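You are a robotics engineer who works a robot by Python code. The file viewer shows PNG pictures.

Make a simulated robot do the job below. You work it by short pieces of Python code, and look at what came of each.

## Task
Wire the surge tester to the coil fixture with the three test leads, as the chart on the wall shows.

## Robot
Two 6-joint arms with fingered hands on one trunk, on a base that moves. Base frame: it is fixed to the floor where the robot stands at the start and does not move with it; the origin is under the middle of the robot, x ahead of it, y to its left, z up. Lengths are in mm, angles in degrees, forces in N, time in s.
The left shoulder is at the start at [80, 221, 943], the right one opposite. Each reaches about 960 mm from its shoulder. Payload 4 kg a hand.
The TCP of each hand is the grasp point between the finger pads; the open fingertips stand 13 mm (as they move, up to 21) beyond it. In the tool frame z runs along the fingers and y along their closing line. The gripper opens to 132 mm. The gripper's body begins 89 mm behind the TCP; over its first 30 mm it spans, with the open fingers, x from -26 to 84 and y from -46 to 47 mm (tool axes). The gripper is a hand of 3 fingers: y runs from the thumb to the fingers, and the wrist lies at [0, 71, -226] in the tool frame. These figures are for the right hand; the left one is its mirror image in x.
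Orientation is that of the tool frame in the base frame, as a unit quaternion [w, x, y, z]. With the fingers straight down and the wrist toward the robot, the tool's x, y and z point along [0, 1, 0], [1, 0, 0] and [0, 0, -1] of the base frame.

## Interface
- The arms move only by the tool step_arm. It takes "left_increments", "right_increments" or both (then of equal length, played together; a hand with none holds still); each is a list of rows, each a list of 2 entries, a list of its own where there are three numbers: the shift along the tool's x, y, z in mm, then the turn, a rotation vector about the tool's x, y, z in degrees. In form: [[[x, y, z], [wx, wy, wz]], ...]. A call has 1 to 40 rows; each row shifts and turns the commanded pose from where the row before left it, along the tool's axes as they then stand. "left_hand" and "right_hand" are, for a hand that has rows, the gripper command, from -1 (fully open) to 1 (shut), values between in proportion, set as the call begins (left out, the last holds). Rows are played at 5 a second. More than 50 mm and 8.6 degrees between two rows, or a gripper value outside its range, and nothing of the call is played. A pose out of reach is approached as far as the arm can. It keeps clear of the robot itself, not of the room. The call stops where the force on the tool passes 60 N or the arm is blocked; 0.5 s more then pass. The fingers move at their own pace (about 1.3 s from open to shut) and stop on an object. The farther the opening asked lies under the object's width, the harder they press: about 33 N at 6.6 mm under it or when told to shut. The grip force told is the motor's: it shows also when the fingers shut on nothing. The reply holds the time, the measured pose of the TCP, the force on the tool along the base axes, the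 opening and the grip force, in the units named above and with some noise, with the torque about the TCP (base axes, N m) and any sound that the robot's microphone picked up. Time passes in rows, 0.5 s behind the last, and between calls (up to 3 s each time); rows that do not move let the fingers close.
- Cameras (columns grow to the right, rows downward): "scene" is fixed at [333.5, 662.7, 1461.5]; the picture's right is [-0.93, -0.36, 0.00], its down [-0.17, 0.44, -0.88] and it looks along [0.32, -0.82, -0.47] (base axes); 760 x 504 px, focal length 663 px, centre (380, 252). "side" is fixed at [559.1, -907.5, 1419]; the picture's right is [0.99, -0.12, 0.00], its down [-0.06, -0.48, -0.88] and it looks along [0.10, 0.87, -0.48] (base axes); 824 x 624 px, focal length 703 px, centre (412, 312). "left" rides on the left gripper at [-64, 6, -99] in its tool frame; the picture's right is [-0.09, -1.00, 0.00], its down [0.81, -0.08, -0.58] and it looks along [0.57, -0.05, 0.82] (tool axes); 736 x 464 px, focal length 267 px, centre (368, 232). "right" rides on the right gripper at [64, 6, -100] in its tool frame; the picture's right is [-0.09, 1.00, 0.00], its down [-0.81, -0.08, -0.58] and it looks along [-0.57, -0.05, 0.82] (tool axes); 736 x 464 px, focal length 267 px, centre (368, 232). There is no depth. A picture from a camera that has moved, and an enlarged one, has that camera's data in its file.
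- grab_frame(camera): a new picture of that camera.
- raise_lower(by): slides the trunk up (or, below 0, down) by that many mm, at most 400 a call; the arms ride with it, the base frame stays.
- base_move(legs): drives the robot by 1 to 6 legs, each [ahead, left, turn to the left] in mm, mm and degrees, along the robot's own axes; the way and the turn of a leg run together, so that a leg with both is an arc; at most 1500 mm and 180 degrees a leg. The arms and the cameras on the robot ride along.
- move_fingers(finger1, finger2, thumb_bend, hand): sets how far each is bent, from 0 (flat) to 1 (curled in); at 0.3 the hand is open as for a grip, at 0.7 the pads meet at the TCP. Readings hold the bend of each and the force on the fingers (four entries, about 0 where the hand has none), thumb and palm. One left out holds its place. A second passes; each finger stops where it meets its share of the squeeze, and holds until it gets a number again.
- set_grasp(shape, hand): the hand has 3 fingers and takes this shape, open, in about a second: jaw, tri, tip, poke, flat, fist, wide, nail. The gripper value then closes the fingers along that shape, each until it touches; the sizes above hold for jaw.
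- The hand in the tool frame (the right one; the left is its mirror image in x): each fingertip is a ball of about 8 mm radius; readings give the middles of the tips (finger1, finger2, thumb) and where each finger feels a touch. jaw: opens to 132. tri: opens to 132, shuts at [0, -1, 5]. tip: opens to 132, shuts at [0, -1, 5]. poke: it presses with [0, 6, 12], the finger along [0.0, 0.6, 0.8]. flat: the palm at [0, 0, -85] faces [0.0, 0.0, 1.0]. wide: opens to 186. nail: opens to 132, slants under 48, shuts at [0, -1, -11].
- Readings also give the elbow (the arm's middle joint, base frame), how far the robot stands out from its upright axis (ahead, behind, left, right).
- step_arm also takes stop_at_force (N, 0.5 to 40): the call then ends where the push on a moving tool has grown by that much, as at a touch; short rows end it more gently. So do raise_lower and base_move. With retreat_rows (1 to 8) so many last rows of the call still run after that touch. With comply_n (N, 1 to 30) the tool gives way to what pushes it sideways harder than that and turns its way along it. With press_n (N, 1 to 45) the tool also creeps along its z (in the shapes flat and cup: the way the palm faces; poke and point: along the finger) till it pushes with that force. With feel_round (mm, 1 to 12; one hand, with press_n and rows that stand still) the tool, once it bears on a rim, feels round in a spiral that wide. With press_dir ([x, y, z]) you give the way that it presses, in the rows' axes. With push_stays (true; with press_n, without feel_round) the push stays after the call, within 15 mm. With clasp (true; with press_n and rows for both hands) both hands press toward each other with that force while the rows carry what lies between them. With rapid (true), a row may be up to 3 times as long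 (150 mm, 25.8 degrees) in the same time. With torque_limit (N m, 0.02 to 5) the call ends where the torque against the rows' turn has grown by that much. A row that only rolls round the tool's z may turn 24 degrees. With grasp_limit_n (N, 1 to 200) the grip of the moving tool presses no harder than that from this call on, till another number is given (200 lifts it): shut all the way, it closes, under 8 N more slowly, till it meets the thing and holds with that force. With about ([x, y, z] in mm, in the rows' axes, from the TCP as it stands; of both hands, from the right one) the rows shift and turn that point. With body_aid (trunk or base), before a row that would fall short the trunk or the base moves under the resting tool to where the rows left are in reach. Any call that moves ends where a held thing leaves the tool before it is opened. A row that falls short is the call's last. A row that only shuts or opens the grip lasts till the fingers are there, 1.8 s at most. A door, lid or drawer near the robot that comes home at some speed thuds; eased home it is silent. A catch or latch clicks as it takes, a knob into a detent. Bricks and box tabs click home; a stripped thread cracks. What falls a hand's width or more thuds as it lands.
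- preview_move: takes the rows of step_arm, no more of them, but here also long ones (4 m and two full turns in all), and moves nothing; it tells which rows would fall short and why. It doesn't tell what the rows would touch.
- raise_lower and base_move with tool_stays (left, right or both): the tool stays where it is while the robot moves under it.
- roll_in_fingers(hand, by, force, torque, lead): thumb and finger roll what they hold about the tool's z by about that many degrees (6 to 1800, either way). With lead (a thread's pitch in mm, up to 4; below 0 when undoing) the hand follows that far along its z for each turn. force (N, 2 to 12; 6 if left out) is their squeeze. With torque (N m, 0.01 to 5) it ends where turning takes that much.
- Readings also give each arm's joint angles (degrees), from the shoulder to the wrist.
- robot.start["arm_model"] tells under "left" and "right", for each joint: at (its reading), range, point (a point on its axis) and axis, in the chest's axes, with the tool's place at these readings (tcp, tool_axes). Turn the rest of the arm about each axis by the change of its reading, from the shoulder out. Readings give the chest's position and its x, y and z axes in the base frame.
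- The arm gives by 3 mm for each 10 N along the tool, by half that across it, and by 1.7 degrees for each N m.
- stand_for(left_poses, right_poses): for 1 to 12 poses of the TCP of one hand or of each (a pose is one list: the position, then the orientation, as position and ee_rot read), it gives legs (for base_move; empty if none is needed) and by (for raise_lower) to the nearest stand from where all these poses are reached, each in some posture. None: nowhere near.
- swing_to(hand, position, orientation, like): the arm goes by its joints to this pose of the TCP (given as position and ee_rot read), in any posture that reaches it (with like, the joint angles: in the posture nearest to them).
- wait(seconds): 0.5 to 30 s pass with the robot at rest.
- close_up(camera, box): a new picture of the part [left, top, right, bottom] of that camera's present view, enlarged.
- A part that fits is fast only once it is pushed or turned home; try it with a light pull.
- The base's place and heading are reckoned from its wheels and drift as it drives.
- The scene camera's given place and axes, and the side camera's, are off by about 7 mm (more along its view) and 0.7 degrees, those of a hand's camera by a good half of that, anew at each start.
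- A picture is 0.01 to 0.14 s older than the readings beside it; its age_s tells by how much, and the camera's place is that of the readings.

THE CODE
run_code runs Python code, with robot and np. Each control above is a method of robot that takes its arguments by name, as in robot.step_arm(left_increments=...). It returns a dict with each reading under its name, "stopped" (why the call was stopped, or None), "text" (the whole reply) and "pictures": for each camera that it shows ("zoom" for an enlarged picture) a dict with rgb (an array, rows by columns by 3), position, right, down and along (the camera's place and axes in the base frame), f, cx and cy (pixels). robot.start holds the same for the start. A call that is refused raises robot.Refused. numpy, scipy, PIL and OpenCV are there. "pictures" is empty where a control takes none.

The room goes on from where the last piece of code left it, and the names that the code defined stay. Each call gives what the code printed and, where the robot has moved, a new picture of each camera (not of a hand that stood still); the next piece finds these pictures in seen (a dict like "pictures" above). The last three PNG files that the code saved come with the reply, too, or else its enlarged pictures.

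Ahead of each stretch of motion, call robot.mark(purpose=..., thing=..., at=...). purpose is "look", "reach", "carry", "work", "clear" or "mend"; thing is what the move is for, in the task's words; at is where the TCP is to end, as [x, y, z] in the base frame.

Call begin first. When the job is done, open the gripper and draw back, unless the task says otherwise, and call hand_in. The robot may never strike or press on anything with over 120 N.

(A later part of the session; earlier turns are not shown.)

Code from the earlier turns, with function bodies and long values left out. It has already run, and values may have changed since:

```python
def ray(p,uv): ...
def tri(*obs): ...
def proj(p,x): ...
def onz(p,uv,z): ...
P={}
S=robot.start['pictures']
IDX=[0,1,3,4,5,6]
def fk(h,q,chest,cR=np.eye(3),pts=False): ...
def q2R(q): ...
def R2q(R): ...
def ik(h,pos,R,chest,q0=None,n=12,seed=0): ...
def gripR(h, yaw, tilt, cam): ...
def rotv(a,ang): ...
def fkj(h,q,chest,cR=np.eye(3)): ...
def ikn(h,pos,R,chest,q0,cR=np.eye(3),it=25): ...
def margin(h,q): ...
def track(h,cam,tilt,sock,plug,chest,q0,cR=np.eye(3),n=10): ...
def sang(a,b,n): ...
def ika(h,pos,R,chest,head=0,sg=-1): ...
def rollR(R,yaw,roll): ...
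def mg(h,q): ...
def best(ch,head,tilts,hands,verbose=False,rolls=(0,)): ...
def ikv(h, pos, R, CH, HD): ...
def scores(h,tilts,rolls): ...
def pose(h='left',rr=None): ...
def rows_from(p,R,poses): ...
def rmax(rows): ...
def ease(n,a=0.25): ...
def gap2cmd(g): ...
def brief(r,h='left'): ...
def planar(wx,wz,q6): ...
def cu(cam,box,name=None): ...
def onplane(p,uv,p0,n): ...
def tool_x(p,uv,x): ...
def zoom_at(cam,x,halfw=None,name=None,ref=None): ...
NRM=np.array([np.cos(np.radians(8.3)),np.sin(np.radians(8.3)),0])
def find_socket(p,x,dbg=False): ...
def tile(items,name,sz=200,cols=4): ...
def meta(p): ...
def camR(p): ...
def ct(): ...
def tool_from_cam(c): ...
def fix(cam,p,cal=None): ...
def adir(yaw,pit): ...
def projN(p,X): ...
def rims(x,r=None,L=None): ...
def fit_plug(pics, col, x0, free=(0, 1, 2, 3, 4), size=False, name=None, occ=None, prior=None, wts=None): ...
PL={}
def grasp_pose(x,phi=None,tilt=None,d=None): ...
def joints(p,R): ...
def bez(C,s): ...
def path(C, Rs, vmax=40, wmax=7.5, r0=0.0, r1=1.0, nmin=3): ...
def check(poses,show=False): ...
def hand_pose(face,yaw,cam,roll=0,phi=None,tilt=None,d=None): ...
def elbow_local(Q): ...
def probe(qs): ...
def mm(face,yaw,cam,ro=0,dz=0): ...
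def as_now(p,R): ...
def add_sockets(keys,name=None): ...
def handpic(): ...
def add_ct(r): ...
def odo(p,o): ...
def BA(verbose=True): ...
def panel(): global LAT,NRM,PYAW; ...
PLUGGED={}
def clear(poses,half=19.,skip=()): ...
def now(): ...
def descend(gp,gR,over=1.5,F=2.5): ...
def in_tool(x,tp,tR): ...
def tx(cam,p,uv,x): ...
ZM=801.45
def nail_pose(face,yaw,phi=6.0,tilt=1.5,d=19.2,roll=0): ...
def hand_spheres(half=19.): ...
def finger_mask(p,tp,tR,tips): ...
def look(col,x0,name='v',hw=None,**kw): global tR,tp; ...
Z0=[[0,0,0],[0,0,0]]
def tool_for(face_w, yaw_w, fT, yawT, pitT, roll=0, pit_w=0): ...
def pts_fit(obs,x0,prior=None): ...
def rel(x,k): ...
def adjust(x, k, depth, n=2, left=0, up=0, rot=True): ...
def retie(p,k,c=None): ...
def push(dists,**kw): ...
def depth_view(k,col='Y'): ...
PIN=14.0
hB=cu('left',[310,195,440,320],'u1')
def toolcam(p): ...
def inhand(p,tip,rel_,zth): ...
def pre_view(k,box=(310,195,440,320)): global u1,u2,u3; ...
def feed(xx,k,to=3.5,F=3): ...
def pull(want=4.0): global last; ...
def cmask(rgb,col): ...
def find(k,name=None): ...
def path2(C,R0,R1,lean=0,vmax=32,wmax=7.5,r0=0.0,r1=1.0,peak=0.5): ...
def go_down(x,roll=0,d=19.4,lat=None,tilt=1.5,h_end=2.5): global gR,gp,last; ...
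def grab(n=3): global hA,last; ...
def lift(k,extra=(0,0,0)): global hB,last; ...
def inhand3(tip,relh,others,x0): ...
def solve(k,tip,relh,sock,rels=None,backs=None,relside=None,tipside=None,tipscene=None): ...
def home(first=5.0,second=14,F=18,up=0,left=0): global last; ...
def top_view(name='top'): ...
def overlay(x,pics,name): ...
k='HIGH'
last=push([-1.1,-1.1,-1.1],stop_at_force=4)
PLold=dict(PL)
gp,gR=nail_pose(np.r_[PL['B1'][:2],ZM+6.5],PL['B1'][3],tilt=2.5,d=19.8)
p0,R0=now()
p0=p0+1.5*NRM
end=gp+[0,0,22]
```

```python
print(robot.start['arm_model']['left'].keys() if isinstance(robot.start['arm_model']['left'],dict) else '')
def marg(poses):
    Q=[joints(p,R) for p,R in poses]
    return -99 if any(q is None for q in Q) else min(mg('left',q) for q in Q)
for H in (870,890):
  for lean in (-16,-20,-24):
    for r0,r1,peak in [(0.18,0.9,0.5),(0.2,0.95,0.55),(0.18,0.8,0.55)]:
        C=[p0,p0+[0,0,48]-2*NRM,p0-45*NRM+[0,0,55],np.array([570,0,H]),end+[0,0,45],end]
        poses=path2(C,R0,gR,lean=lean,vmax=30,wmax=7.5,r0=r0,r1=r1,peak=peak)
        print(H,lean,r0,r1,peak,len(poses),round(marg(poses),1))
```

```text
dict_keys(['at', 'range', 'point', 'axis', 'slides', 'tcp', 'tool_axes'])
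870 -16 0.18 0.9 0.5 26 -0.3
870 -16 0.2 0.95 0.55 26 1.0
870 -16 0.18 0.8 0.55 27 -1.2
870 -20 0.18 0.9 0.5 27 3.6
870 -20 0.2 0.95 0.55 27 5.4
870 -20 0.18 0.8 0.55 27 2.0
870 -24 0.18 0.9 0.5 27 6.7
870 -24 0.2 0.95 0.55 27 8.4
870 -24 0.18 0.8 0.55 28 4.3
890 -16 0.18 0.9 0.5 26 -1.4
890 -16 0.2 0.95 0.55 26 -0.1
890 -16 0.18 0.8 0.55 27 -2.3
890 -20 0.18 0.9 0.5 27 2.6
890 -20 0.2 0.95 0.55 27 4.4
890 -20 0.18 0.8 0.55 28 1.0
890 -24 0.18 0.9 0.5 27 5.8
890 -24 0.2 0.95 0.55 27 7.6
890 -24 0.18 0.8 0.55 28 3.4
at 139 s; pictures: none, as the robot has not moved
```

```python
robot.mark(purpose='clear',thing='red test lead',at=(p0+[0,0,30]-8*NRM).tolist())
pn,Rn=now()
last=robot.step_arm(left_increments=rows_from(pn,Rn,[(pn+2.2*NRM,Rn),(pn+2.2*NRM,Rn),(pn+2.2*NRM,Rn)]),left_hand=gap2cmd(23));brief(last)
p0,R0=now()
C=[p0,p0+[0,0,48]-2*NRM,p0-45*NRM+[0,0,55],np.array([570,0,875]),end+[0,0,45],end]
poses=path2(C,R0,gR,lean=-20,vmax=30,wmax=7.5,r0=0.2,r1=0.95,peak=0.55)
check(poses);clear(poses,19.5);rows=rows_from(p0,R0,poses);print(robot.preview_move(left_increments=rows)['text'])
u1=cu('left',[310,195,440,320],'u1')
```

```text
t 140.1 stopped None
  position [730.7, 93.9, 835.2]
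  ee_rot [0.014, 0.999, 0.007, 0.028]
  contact_force [-0.2, -0.9, 0.3]
  wrist_torque [-0.01, 0.01, 0.0]
  finger_gap 24.4
  grip_force 0.0
  finger forces [0.0, 0.0, 0.1, 0.0, 0.0, 0.0]
  fingertips [[-11.8, 20.0, -10.7], [11.6, 19.1, -11.7], [0.7, -21.2, -11.9]]
  joint angles [13.8, -7.6, 0.0, 94.8, -38.4, -89.5, -80.8]
  chest [245.6, -119.0, 1494.1] [241.2, -118.3, -19.8]
  > left joints allow a turn about the tool's z of: [80.0, -50.0]
n 27 margin 5 max step [ 4.  2.  4.  4.  4. 11.] end [-14. -23. 105.  37. -97.  73.] min|q6| 90
clearance {'mat': (24.5, 26), 'tester': (3.3, 0), 'fixture': (159.4, 0), 'hood': (201.6, 0), 'LOCK': (53.6, 0), 'HOOD': (179.5, 26), 'LOW': (7.0, 0), 'HIGH': (4.7, 0)}
every row is in reach
left fingertips at the last pose, as now bent (base frame): [[541.0, -95.0, 833.0], [525.0, -77.0, 834.0], [502.0, -112.0, 834.0]]
at 140 s; pictures: scene, left, side, u1.png
```

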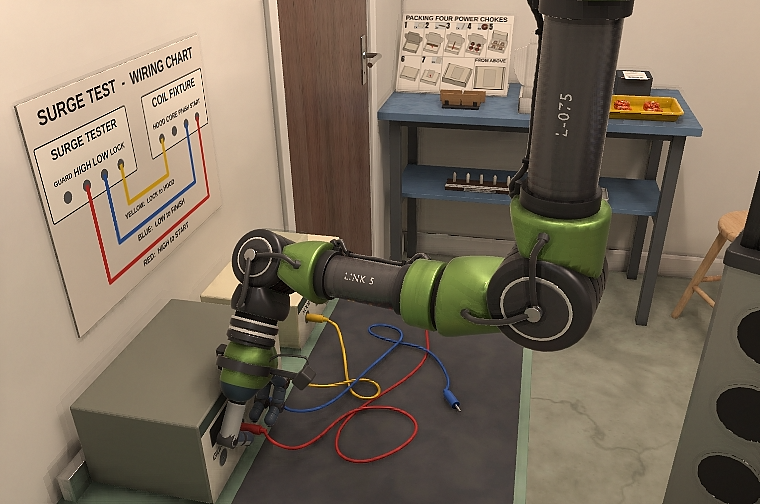

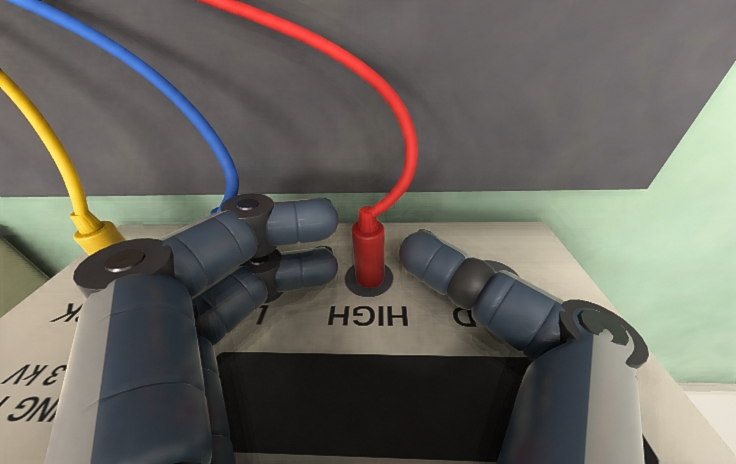

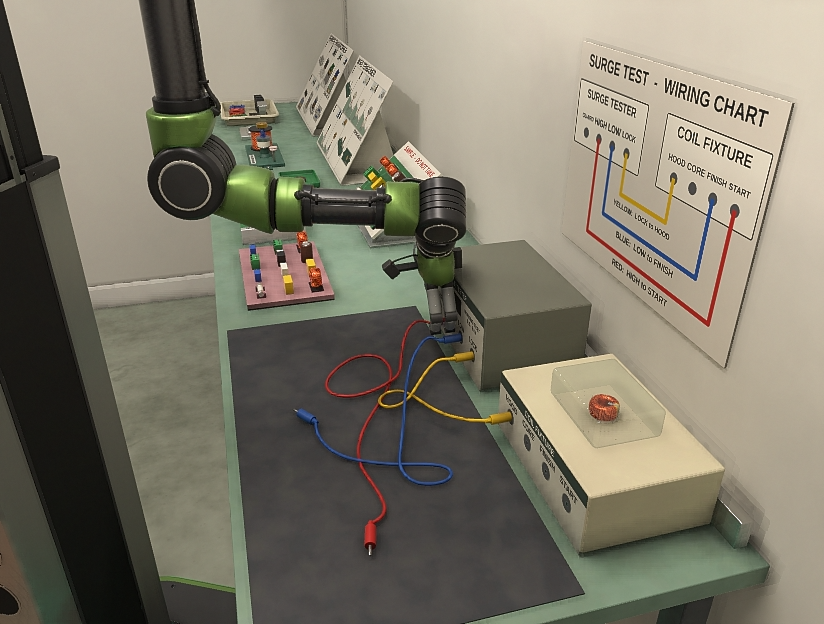

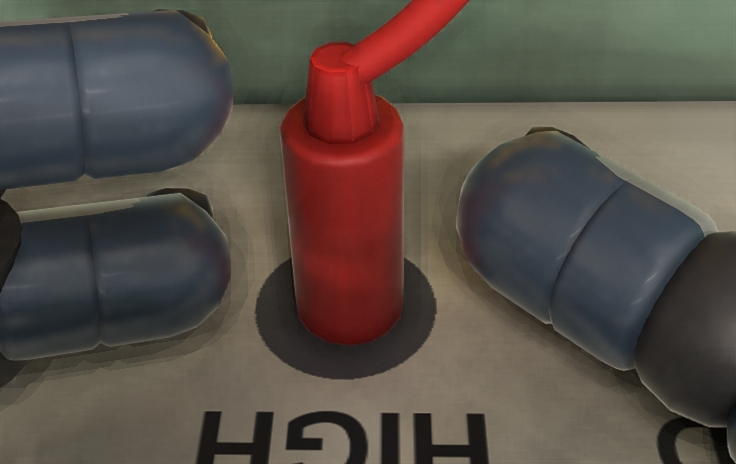

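```python
COL='B'
robot.mark(purpose='reach',thing='blue test lead',at=gp.tolist())
last=robot.step_arm(left_increments=rows);brief(last);add_ct(last);print(now()[0],end)
x,pics=look('B',PL['B1'])
```

```text
t 145.9 stopped None
  position [516.9, -97.9, 823.6]
  ee_rot [-0.022, 0.431, 0.902, 0.01]
  contact_force [0.2, 0.7, 0.3]
  wrist_torque [-0.01, 0.01, -0.03]
  finger_gap 23.2
  grip_force 0.1
  finger forces [0.1, 0.0, 0.0, 0.1, 0.0, 0.1]
  fingertips [[-11.8, 20.0, -10.7], [11.6, 19.1, -11.7], [0.0, -20.1, -12.4]]
  joint angles [-14.1, -22.6, 0.0, 104.8, 37.3, -96.8, 73.3]
  chest [243.9, -117.8, 1493.5] [241.3, -118.3, -19.8]
  > left joints allow a turn about the tool's z of: [30.0, -80.0]
[517.89 -97.81 823.36] [517.56 -97.6  822.69]
plug [503.49 -81.62 808.37 134.46   0.53] res 0.20 [52, 79, 69] | in tool: face [21.49 -1.81 15.79] yaw 5.5 pitch 2.1
at 146 s; pictures: scene, left, side, v.png
```

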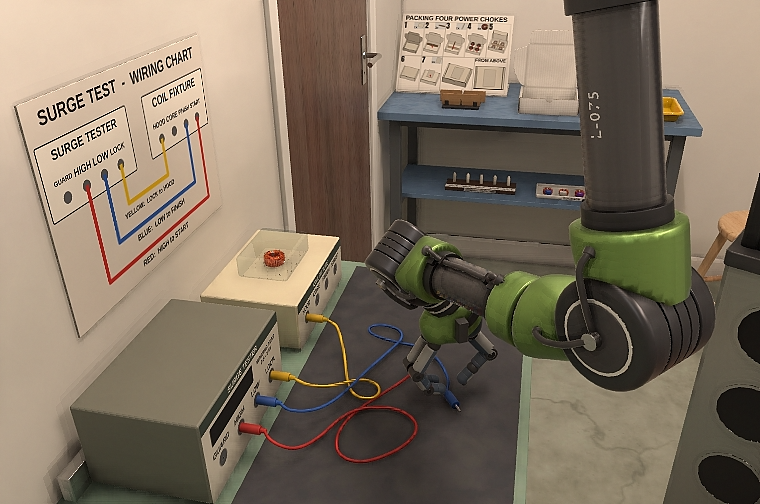

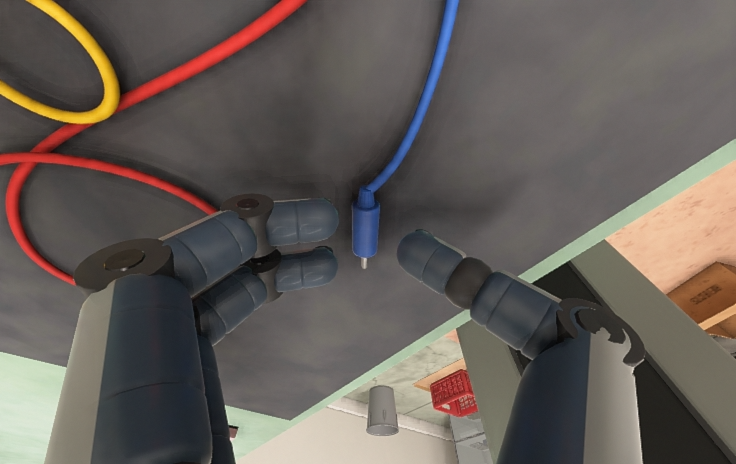

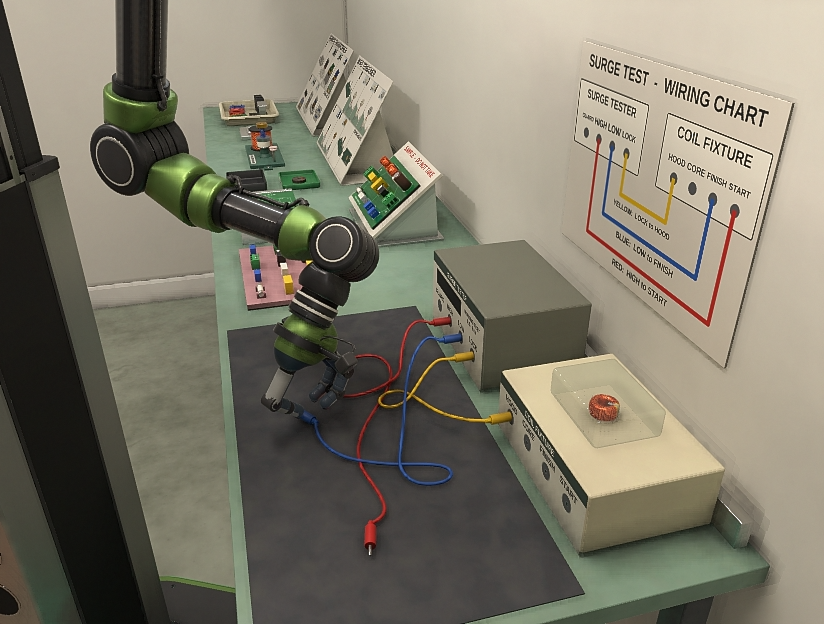

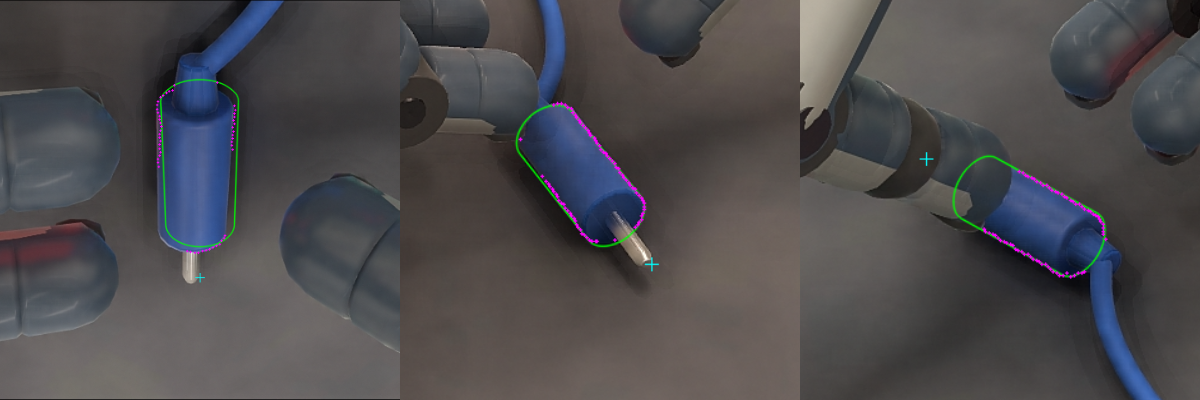

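```python
u1=cu('left',[300,170,440,290],'u1')
```

```text
at 146 s; pictures: u1.png
```

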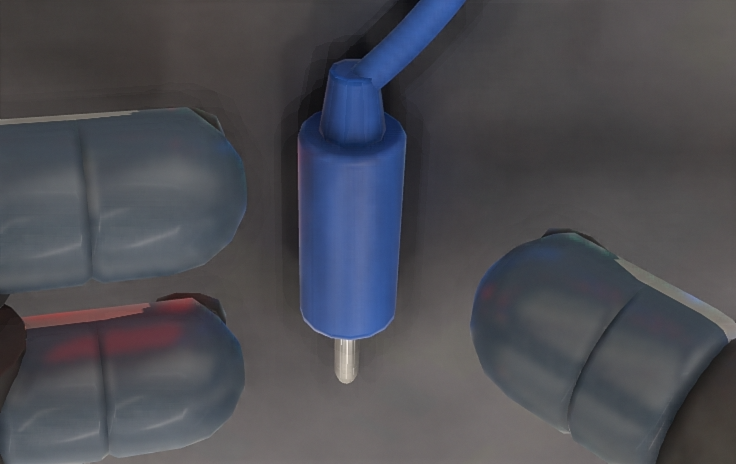

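```python
def onmat(p,tip,relh,z=808.3):
    q=fix('left',p);pts=[]
    for uv in (tip,relh):
        o,d=ray(q,np.array(uv,float));pts.append(o+d*(z-o[2])/d[2])
    a=pts[0]-pts[1];L=np.linalg.norm(a);a/=L;face=(pts[0]-14.35*a+pts[1]+36*a)/2
    x=np.r_[face,np.degrees(np.arctan2(a[1],a[0])),0];t_,R_=tool_from_cam(p);f_,a_=in_tool(x,t_,R_)
    print('plug',x,'length %.1f (50.35)'%L,'in tool',f_,np.degrees([np.arctan2(-a_[1],a_[0]),np.arcsin(a_[2])]),'tool',t_,now()[0]);return x
xh=onmat(u1,(346,383),(352,72));onmat(u1,(346,383),(352,72),806);onmat(u1,(346,383),(352,72),811)
```

```text
plug [503.69 -79.5  808.3  133.04   0.  ] length 50.6 (50.35) in tool [23.01 -0.33 15.92] [4.04 2.67] tool [518.88 -97.73 823.13] [517.89 -97.81 823.36]
plug [502.45 -78.17 806.   133.04   0.  ] length 51.7 (50.35) in tool [24.71 -0.45 18.3 ] [4.04 2.67] tool [518.88 -97.73 823.13] [517.89 -97.81 823.36]
plug [505.13 -81.06 811.   133.04   0.  ] length 49.3 (50.35) in tool [21.01 -0.19 13.13] [4.04 2.67] tool [518.88 -97.73 823.13] [517.89 -97.81 823.36]
at 146 s; pictures: none, as the robot has not moved
```

```python
x=np.array([502.9,-80.1,808.3,133.6,0])
go_down(x,roll=0,d=20.0,tilt=2.5,h_end=2.5)
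u1=cu('left',[310,195,440,320],'u1')
```

```text
tips lateral [np.float64(17.6), np.float64(19.1), np.float64(-21.1)]
t 147.3 stopped None
  position [516.7, -96.9, 803.6]
  ee_rot [-0.018, 0.439, 0.898, 0.007]
  contact_force [0.3, 0.2, -0.6]
  wrist_torque [0.01, -0.02, -0.02]
  finger_gap 23.2
  grip_force 0.2
  finger forces [0.0, 0.1, 0.0, 0.0, 0.0, 0.1]
  fingertips [[-11.8, 20.0, -10.7], [11.6, 19.1, -11.7], [0.0, -20.1, -12.4]]
  joint angles [-13.7, -22.1, 0.0, 101.0, 37.1, -94.7, 69.8]
  chest [243.9, -117.9, 1493.5] [241.3, -118.3, -19.8]
  > left joints allow a turn about the tool's z of: [40.0, -80.0]
[517.49 -96.58 803.12] [516.74 -96.12 801.09]
at 147 s; pictures: scene, left, side, u1.png
```

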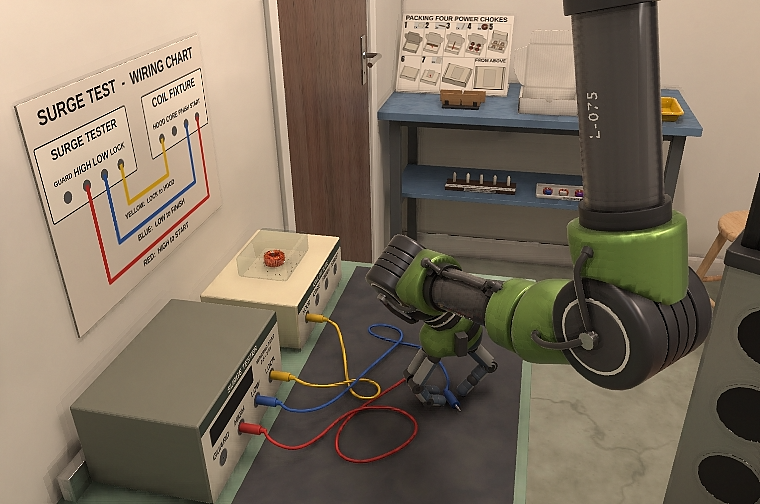

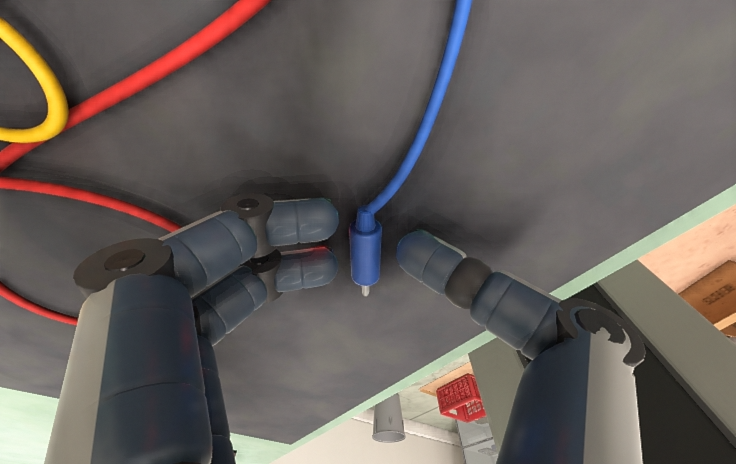

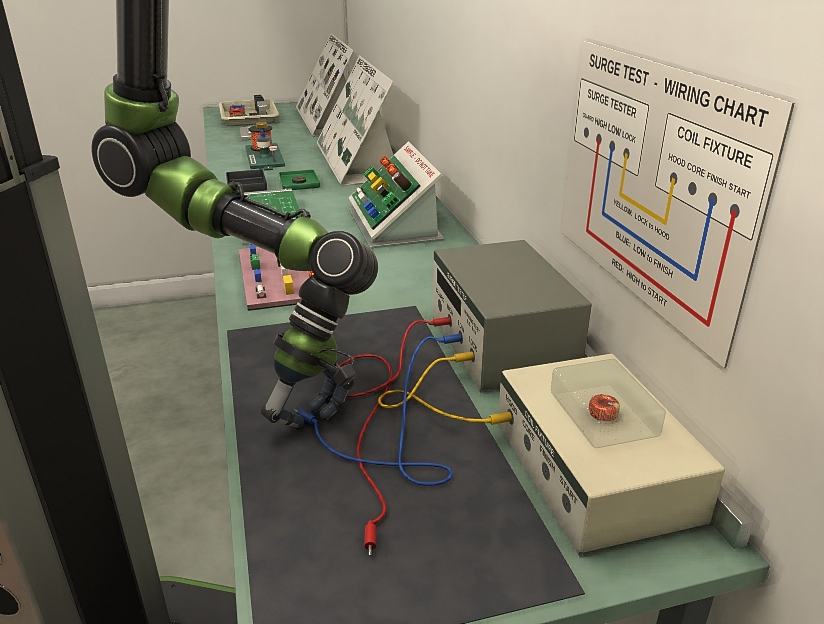

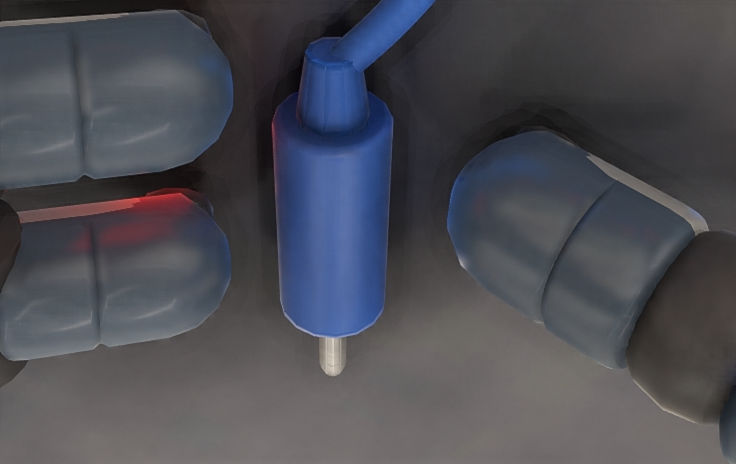

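```python
last=robot.step_arm(left_increments=[[[0.6,0.9,0],[0,0,0]],Z0,Z0],press_n=3);print(last['left_position'],last['left_contact_force'],last['left_finger forces'])
last=robot.step_arm(left_increments=[Z0]*2,left_hand=1,grasp_limit_n=5,press_n=3);brief(last);add_ct(last);print(now()[0])
hA=cu('left',[310,195,440,320],'u1')
```

```text
[516.0, -96.1, 801.9] [0.4, 0.3, -0.8] [0.0, 0.0, 0.0, 0.0, 0.1, 0.0]
t 150.8 stopped None
  position [516.7, -94.6, 800.7]
  ee_rot [-0.018, 0.439, 0.898, 0.007]
  contact_force [0.7, -1.8, 3.2]
  wrist_torque [-0.03, 0.01, -0.01]
  finger_gap 8.3
  grip_force 4.9
  finger forces [2.2, 2.9, 0.0, 0.1, 6.5, 0.1]
  fingertips [[-12.0, 12.4, -10.9], [11.9, 12.2, -11.0], [-0.3, -12.0, -13.3]]
  joint angles [-13.4, -22.1, 0.0, 100.3, 37.0, -94.4, 69.2]
  chest [243.6, -117.9, 1493.5] [241.3, -118.3, -19.8]
  > left joints allow a turn about the tool's z of: [40.0, -80.0]
[517.14 -95.38 800.27]
at 151 s; pictures: scene, left, side, u1.png
```

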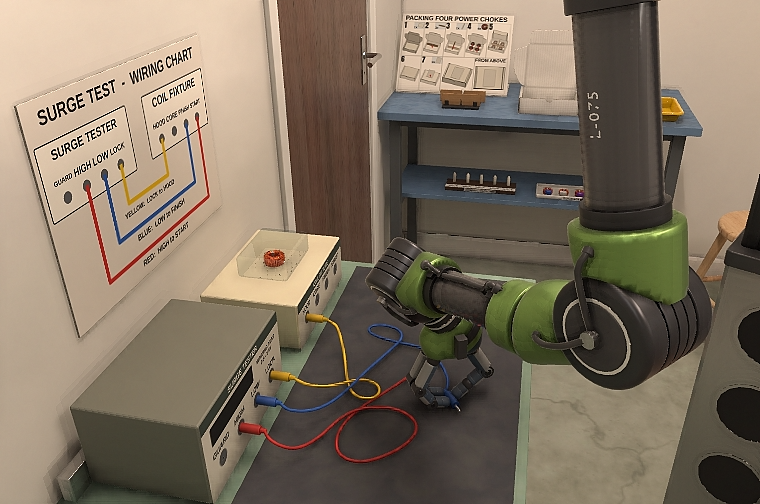

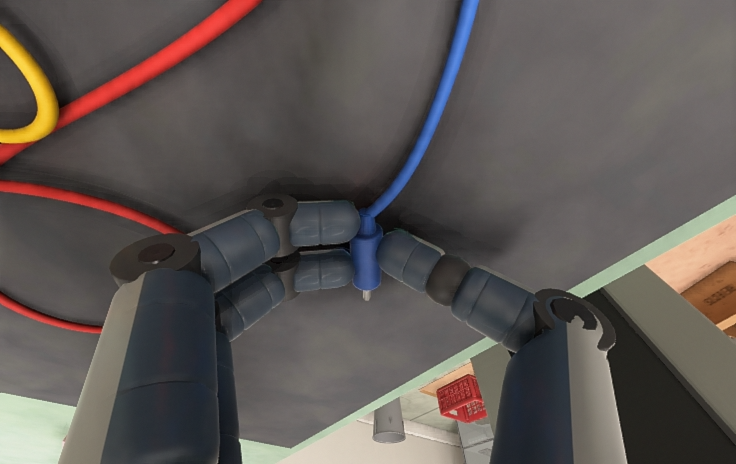

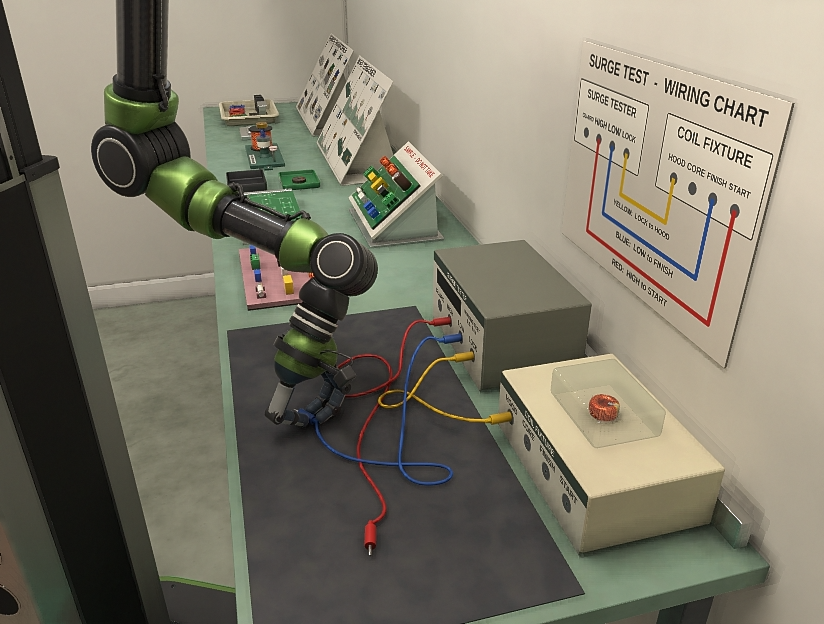

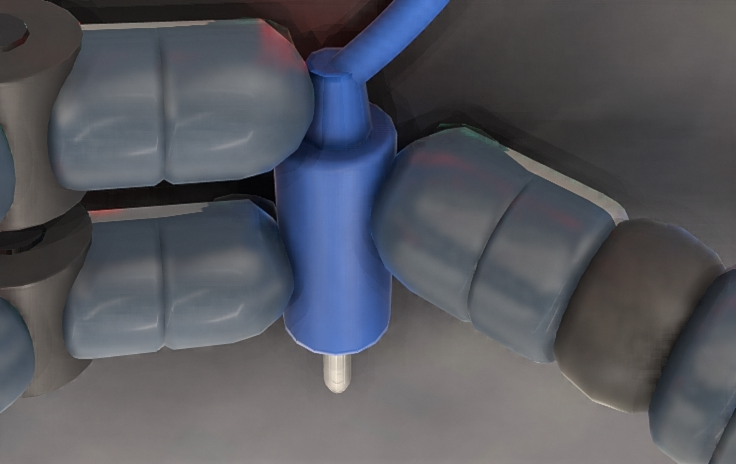

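```python
print(lift('FINISH'))
t_,R_=now();zs=zoom_at('scene',t_+R_@np.array([15,-2,-7]),halfw=30,name='z3',ref=fix('scene',S['scene']))
zd=zoom_at('side',t_+R_@np.array([0,-2,-7]),halfw=36,name='z2',ref=fix('side',S['side']))
```

```text
t 151.8 stopped None
  position [515.6, -95.5, 818.2]
  ee_rot [-0.017, 0.439, 0.898, 0.008]
  contact_force [0.0, -1.0, -1.3]
  wrist_torque [0.0, 0.02, 0.02]
  finger_gap 7.8
  grip_force 5.1
  finger forces [1.9, 2.3, 0.1, 0.0, 4.1, 0.1]
  fingertips [[-12.0, 12.4, -10.9], [11.9, 12.2, -11.0], [0.2, -12.1, -12.2]]
  joint angles [-13.4, -22.9, 0.0, 104.2, 37.1, -96.8, 71.0]
  chest [243.7, -117.8, 1493.5] [241.2, -118.3, -19.8]
  > left joints allow a turn about the tool's z of: [30.0, -80.0]
[-0.65  0.55 18.46]
at 152 s; pictures: scene, left, side, u1.png, z3.png, z2.png
```

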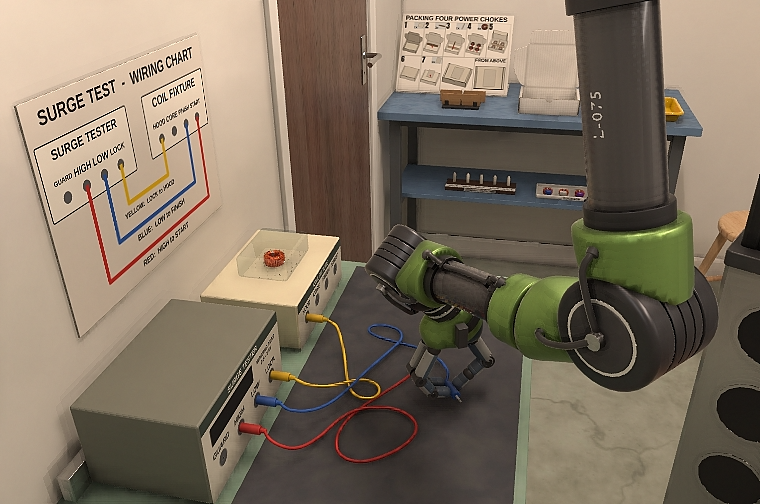

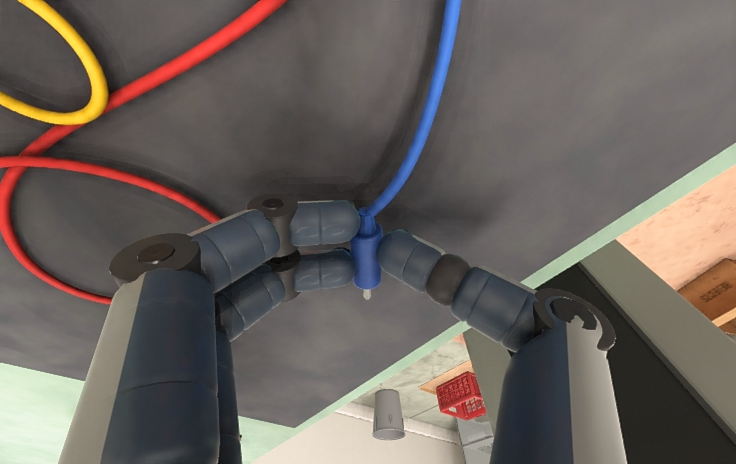

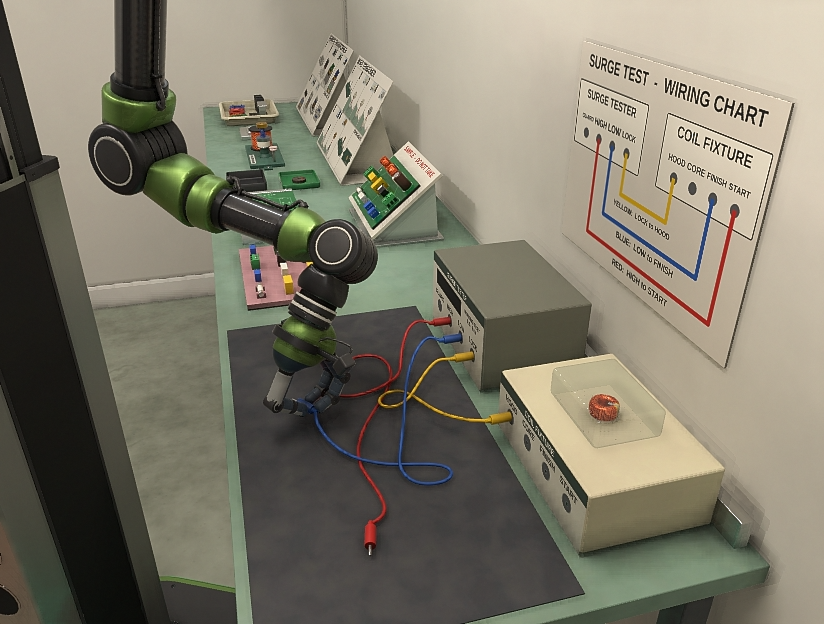

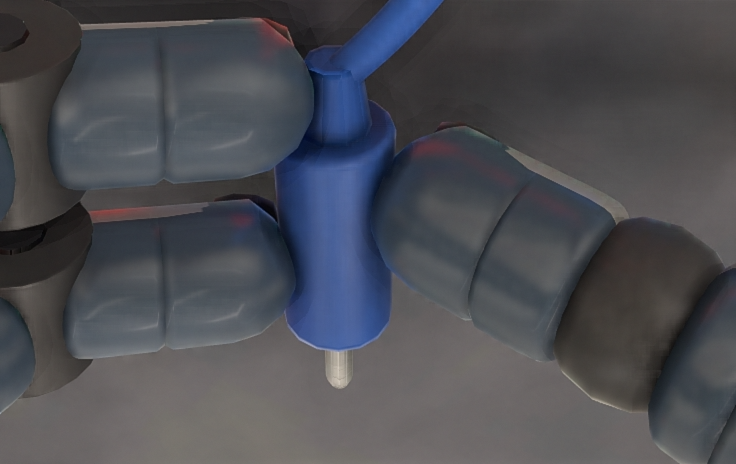

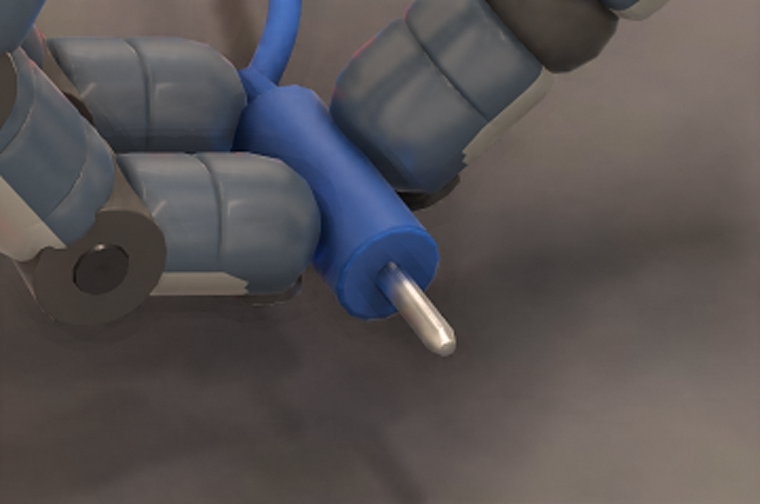

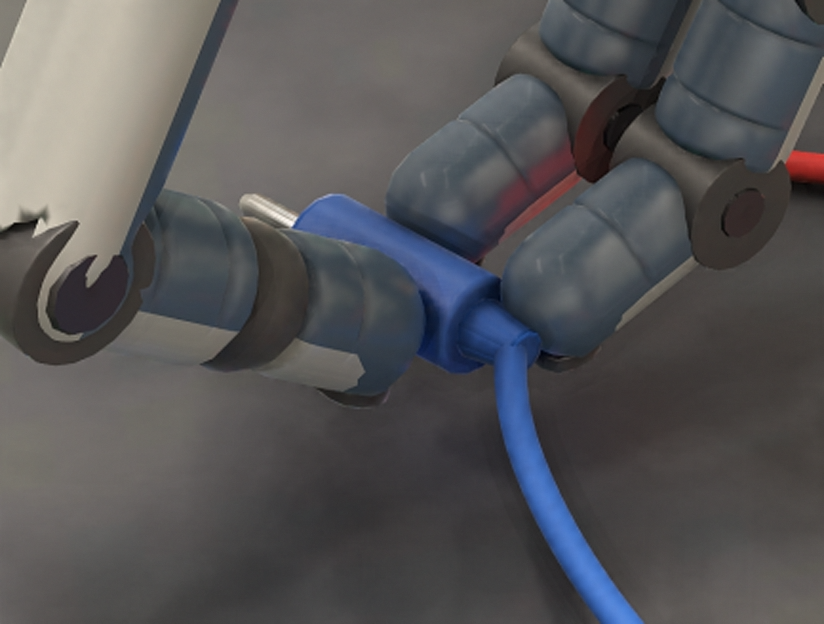

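```python
IHa=inhand(hB,(339,389),(331,60),-7.6)
t_,R_=now();x0=np.r_[t_+R_@IHa[0],134,0]
IH3=inhand3((339,389),(331,60),[(fix('scene',zs),14,(447,347)),(fix('side',zd),-36,(524,352))],x0)
for k in ('FINISH','START'):
  for roll in (0,-6,-12):
    ip,iR=tool_for(P[k]-(PIN+4)*NRM,PYAW,*IHa,roll=roll,pit_w=0)
    print(k,roll,ip,iR[:,2]);check([(ip,iR),(ip+26*NRM,iR)]);clear([(ip+18*NRM,iR)],half=19.5)
```

```text
in hand [21.12 -1.28 -7.16  6.11  1.2 ]
[503.62 -78.84 827.41 133.92   3.67] [ 0.52  1.2   0.63 -2.43 -0.18  0.85 -0.09 -1.16] in tool [20.85 -0.37 -7.87] [ 6.09 -1.42] zth -7.352102294254973
in hand [21.3  -1.29 -6.97  6.12  1.04]
FINISH 0 [ 763.77 -285.52  834.05] [ 0.02  0.   -1.  ]
OUT OF REACH [1]
clearance {'mat': (36.1, 0), 'tester': (157.4, 0), 'fixture': (3.4, 0), 'hood': (27.5, 0), 'LOCK': (194.3, 0), 'HOOD': (49.4, 0), 'LOW': (249.5, 0), 'HIGH': (305.0, 0)}
FINISH -6 [ 763.88 -286.31  833.99] [ 0.04 -0.1  -0.99]
n 2 margin 14 max step [2. 4. 7. 1. 4. 1.] end [-25.  34.  38. -24. -97. -40.] min|q6| 97
clearance {'mat': (35.0, 0), 'tester': (153.2, 0), 'fixture': (3.4, 0), 'hood': (26.6, 0), 'LOCK': (188.9, 0), 'HOOD': (42.0, 0), 'LOW': (244.4, 0), 'HIGH': (300.1, 0)}
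FINISH -12 [ 764.   -287.1   834.01] [ 0.05 -0.2  -0.98]
n 2 margin 16 max step [2. 4. 6. 1. 3. 1.] end [-24.  29.  48. -21. -96. -42.] min|q6| 96
clearance {'mat': (32.8, 0), 'tester': (149.8, 0), 'fixture': (3.4, 0), 'hood': (25.5, 0), 'LOCK': (184.4, 0), 'HOOD': (35.2, 0), 'LOW': (240.1, 0), 'HIGH': (295.9, 0)}
START 0 [ 771.81 -341.07  834.03] [ 0.02  0.   -1.  ]
OUT OF REACH [0, 1]
clearance {'mat': (36.0, 0), 'tester': (213.2, 0), 'fixture': (3.4, 0), 'hood': (27.5, 0), 'LOCK': (249.5, 0), 'HOOD': (98.2, 0), 'LOW': (305.0, 0), 'HIGH': (360.7, 0)}
START -6 [ 771.92 -341.86  833.97] [ 0.04 -0.1  -0.99]
OUT OF REACH [0, 1]
clearance {'mat': (35.0, 0), 'tester': (209.1, 0), 'fixture': (3.4, 0), 'hood': (26.6, 0), 'LOCK': (244.4, 0), 'HOOD': (92.0, 0), 'LOW': (300.1, 0), 'HIGH': (355.9, 0)}
START -12 [ 772.04 -342.66  833.99] [ 0.05 -0.2  -0.98]
OUT OF REACH [1]
clearance {'mat': (32.8, 0), 'tester': (205.6, 0), 'fixture': (3.4, 0), 'hood': (25.4, 0), 'LOCK': (240.1, 0), 'HOOD': (86.6, 0), 'LOW': (295.9, 0), 'HIGH': (351.8, 0)}
at 152 s; pictures: none, as the robot has not moved
```

```python
def jz(p,R,dz): return ika('left',p,R,np.array(last['chest position'])+[0,0,dz],last['robot x, y, heading'][2])
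g1p,g1R=nail_pose(np.r_[PL['R1'][:2],ZM+6.5],PL['R1'][3],tilt=2.5,d=19.8)
for dz in (-35,-50,-65,-80):
  print('dz',dz,'R1 pick',None if jz(g1p,g1R,dz) is None else jz(g1p,g1R,dz)[IDX].round(),round(mg('left',jz(g1p,g1R,dz))))
  for k in ('FINISH','START'):
    for roll in (0,-6,-10):
      ip,iR=tool_for(P[k]+8*NRM,PYAW,*IHa,roll=roll,pit_w=0);q=jz(ip,iR,dz);q2=jz(ip-60*NRM+[0,0,30],iR,dz)
      print('  ',k,roll,None if q is None else q[IDX].round(),round(mg('left',q)),round(mg('left',q2)))
```

```text
dz -35 R1 pick [ -50.    1.   86.  -36.  -66. -111.] 49
   FINISH 0 [ -27.   36.   40.  -27. -106.  -41.] 9 -4
   FINISH -6 [ -25.   31.   50.  -24. -105.  -44.] 10 -1
   FINISH -10 [ -24.   28.   56.  -22. -104.  -44.] 11 1
   START 0 None -99 3
   START -6 [-28.  48.  19. -22. -93. -35.] 1 3
   START -10 [-28.  40.  34. -21. -97. -38.] 16 4
dz -50 R1 pick [ -50.    0.   89.  -35.  -68. -113.] 47
   FINISH 0 [ -27.   35.   45.  -28. -109.  -43.] 6 -6
   FINISH -6 [ -25.   30.   54.  -25. -108.  -45.] 7 -4
   FINISH -10 [ -24.   27.   59.  -23. -107.  -46.] 8 -2
   START 0 None -99 -1
   START -6 [ -28.   43.   31.  -22. -100.  -38.] 13 0
   START -10 [ -28.   38.   40.  -21. -101.  -40.] 14 2
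dz -65 R1 pick [ -50.   -0.   92.  -34.  -70. -115.] 45
   FINISH 0 [ -27.   34.   49.  -28. -112.  -45.] 3 -8
   FINISH -6 [ -25.   29.   58.  -25. -111.  -46.] 4 -6
   FINISH -10 [ -24.   27.   62.  -23. -109.  -47.] 6 -4
   START 0 None -99 -3
   START -6 [ -28.   41.   37.  -23. -104.  -39.] 11 -2
   START -10 [ -28.   37.   45.  -21. -104.  -41.] 11 -1
dz -80 R1 pick [ -50.   -0.   94.  -34.  -72. -116.] 43
   FINISH 0 [ -27.   33.   53.  -29. -115.  -47.] 0 -11
   FINISH -6 [ -25.   29.   61.  -26. -113.  -47.] 2 -8
   FINISH -10 [ -24.   26.   65.  -23. -112.  -48.] 3 -6
   START 0 [ -30.   48.   26.  -25. -105.  -38.] 8 -6
   START -6 [ -28.   40.   42.  -23. -107.  -41.] 8 -5
   START -10 [ -28.   36.   49.  -21. -107.  -42.] 8 -3
at 152 s; pictures: none, as the robot has not moved
```

```python
k='FINISH';IH=[np.array([20.7,-1.2,-7.2]),6.1,1.5]
ip,iR=tool_for(P[k]-(PIN+5)*NRM,PYAW,*IH,roll=-10,pit_w=0)
p0,R0=now()
for mid in ([560,-190,880],[590,-170,875]):
 for lean in (-10,-14,-18):
  for r0,r1,peak in [(0.05,0.8,0.5),(0.1,0.88,0.5),(0.1,0.88,0.6),(0.2,0.92,0.55)]:
    C=[p0,p0+[5,-10,48],np.array(mid,float),ip-110*NRM+[0,0,45],ip-40*NRM+[0,0,3],ip]
    poses=path2(C,R0,iR,lean=lean,vmax=28,wmax=7,r0=r0,r1=r1,peak=peak)
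    print(mid,lean,r0,r1,peak,len(poses),round(marg(poses),1))
```

```text
[560, -190, 880] -10 0.05 0.8 0.5 28 -2.8
[560, -190, 880] -10 0.1 0.88 0.5 28 -1.6
[560, -190, 880] -10 0.1 0.88 0.6 28 -1.3
[560, -190, 880] -10 0.2 0.92 0.55 28 -0.2
[560, -190, 880] -14 0.05 0.8 0.5 28 -0.0
[560, -190, 880] -14 0.1 0.88 0.5 28 1.5
[560, -190, 880] -14 0.1 0.88 0.6 28 2.0
[560, -190, 880] -14 0.2 0.92 0.55 29 3.2
[560, -190, 880] -18 0.05 0.8 0.5 29 2.2
[560, -190, 880] -18 0.1 0.88 0.5 28 4.1
[560, -190, 880] -18 0.1 0.88 0.6 28 4.8
[560, -190, 880] -18 0.2 0.92 0.55 29 6.2
[590, -170, 875] -10 0.05 0.8 0.5 28 -2.6
[590, -170, 875] -10 0.1 0.88 0.5 28 -1.5
[590, -170, 875] -10 0.1 0.88 0.6 28 -1.4
[590, -170, 875] -10 0.2 0.92 0.55 28 -0.1
[590, -170, 875] -14 0.05 0.8 0.5 28 0.3
[590, -170, 875] -14 0.1 0.88 0.5 28 1.6
[590, -170, 875] -14 0.1 0.88 0.6 28 1.8
[590, -170, 875] -14 0.2 0.92 0.55 28 3.1
[590, -170, 875] -18 0.05 0.8 0.5 28 2.5
[590, -170, 875] -18 0.1 0.88 0.5 28 4.3
[590, -170, 875] -18 0.1 0.88 0.6 28 4.4
[590, -170, 875] -18 0.2 0.92 0.55 29 5.8
at 152 s; pictures: none, as the robot has not moved
```

```python
C=[p0,p0+[5,-10,48],np.array([560,-200,880.]),ip-110*NRM+[0,0,45],ip-40*NRM+[0,0,3],ip]
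poses=path2(C,R0,iR,lean=-17,vmax=28,wmax=7,r0=0.16,r1=0.9,peak=0.52)
check(poses,True);clear(poses,13);rows=rows_from(p0,R0,poses);print(robot.preview_move(left_increments=rows)['text'])
print([round(float((p+R@(IH[0]+[14,0,0])-P[k])@NRM),1) for p,R in poses[-8:]])
```

```text
n 29 margin 5 max step [3. 3. 5. 3. 2. 7.] end [ -27.   26.   52.  -21. -100.  -40.] min|q6| 97
[516.93 -95.76 822.21] [-14. -23. 105.  37. -97.  72.]
[ 519.08 -100.41  831.47] [-14. -22. 106.  38. -98.  73.]
[ 524.53 -111.58  842.74] [-16. -21. 107.  38. -99.  76.]
[ 532.34 -126.17  851.38] [ -18.  -19.  107.   38. -100.   78.]
[ 539.48 -138.41  856.41] [ -21.  -17.  107.   36. -102.   77.]
[ 547.04 -150.48  860.17] [ -24.  -15.  106.   34. -103.   75.]
[ 554.68 -161.89  862.91] [ -26.  -13.  105.   31. -105.   73.]
[ 562.43 -172.76  864.93] [ -29.  -11.  104.   28. -106.   69.]
[ 570.31 -183.17  866.38] [ -30.  -10.  103.   26. -107.   66.]
[ 578.36 -193.19  867.36] [ -32.   -9.  102.   23. -108.   61.]
[ 586.61 -202.84  867.94] [ -33.   -7.  101.   20. -108.   56.]
[ 595.06 -212.15  868.16] [ -34.   -6.  100.   18. -109.   51.]
[ 603.74 -221.12  868.03] [ -34.   -5.   99.   15. -109.   45.]
[ 612.65 -229.72  867.57] [ -34.   -4.   98.   13. -109.   39.]
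[ 621.8  -237.93  866.8 ] [ -34.   -3.   97.   10. -109.   32.]
[ 631.17 -245.72  865.71] [ -33.   -2.   95.    8. -109.   25.]
[ 640.75 -253.03  864.33] [ -33.   -0.   93.    6. -110.   18.]
[ 650.53 -259.81  862.64] [ -32.    2.   91.    4. -110.   11.]
[ 660.49 -266.03  860.67] [ -31.    4.   88.    1. -110.    4.]
[ 670.64 -271.63  858.41] [ -30.    6.   85.   -1. -110.   -3.]
[ 680.99 -276.58  855.87] [ -30.    9.   81.   -4. -110.  -10.]
[ 691.6  -280.83  853.05] [ -29.   11.   77.   -7. -110.  -17.]
[ 702.55 -284.33  849.94] [ -29.   14.   73.  -10. -109.  -23.]
[ 713.98 -286.99  846.53] [ -29.   17.   68.  -14. -108.  -29.]
[ 725.49 -288.61  843.01] [ -29.   20.   64.  -17. -106.  -34.]
[ 736.46 -289.17  839.73] [ -29.   22.   59.  -20. -104.  -38.]
[ 749.5  -288.63  836.22] [ -28.   24.   55.  -21. -102.  -39.]
[ 759.86 -287.42  834.23] [ -27.   26.   53.  -21. -100.  -40.]
[ 763.43 -286.91  833.85] [ -27.   26.   52.  -21. -100.  -40.]
clearance {'mat': (24.0, 0), 'tester': (156.6, 28), 'fixture': (21.3, 28), 'hood': (44.4, 28), 'LOCK': (156.6, 0), 'HOOD': (39.7, 28), 'LOW': (174.2, 0), 'HIGH': (202.0, 0)}
every row is in reach
left fingertips at the last pose, as now bent (base frame): [[751.0, -298.0, 846.0], [775.0, -297.0, 847.0], [762.0, -274.0, 843.0]]
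[-77.6, -66.1, -54.4, -42.9, -32.1, -19.1, -8.7, -5.1]
at 152 s; pictures: scene, side
```

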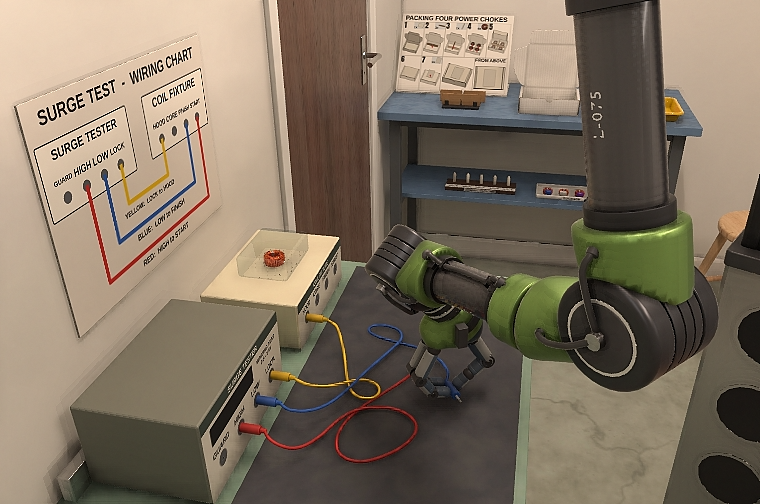

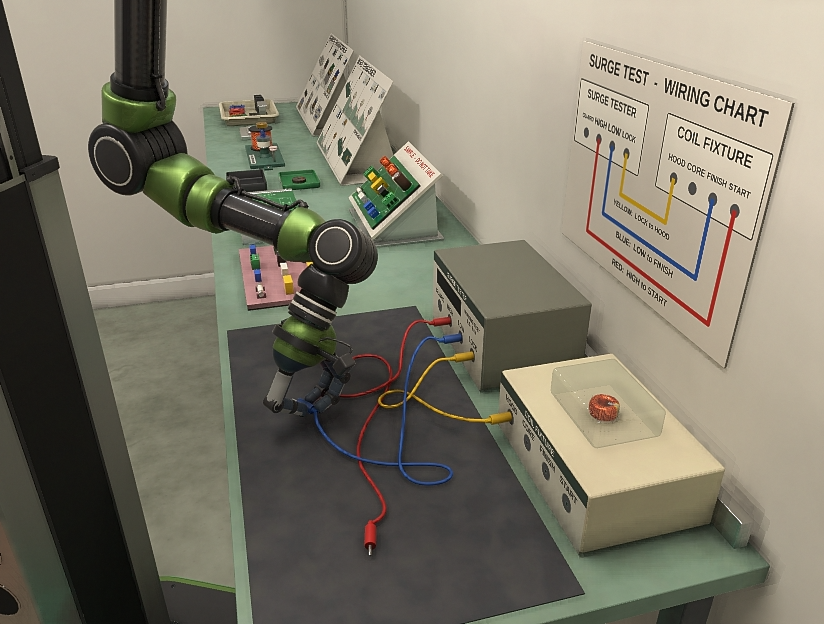

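```python
last=robot.step_arm(left_increments=rows,left_hand=1,grasp_limit_n=6)
brief(last);add_ct(last);print(now()[0],ip)
pre_view('FINISH')
```

```text
t 158.0 stopped None
  position [763.9, -287.8, 833.5]
  ee_rot [0.082, 0.996, 0.019, 0.024]
  contact_force [0.7, -0.4, 0.1]
  wrist_torque [-0.01, -0.01, -0.01]
  finger_gap 7.3
  grip_force 5.7
  finger forces [2.0, 2.1, 0.1, 0.0, 4.2, 0.1]
  fingertips [[-12.0, 12.4, -10.9], [11.9, 12.2, -11.0], [-0.4, -11.8, -13.2]]
  joint angles [-27.0, 25.8, 0.0, 52.8, -21.7, -100.4, -39.9]
  chest [246.2, -120.0, 1494.5] [241.3, -118.3, -19.8]
  > left joints allow a turn about the tool's z of: [120.0, -220.0]
[ 763.86 -287.31  833.05] [ 763.43 -286.91  833.85]
socket [352.63 414.99] [337.71 415.03]
at 158 s; pictures: scene, left, side, u1.png, u2.png, u3.png
```

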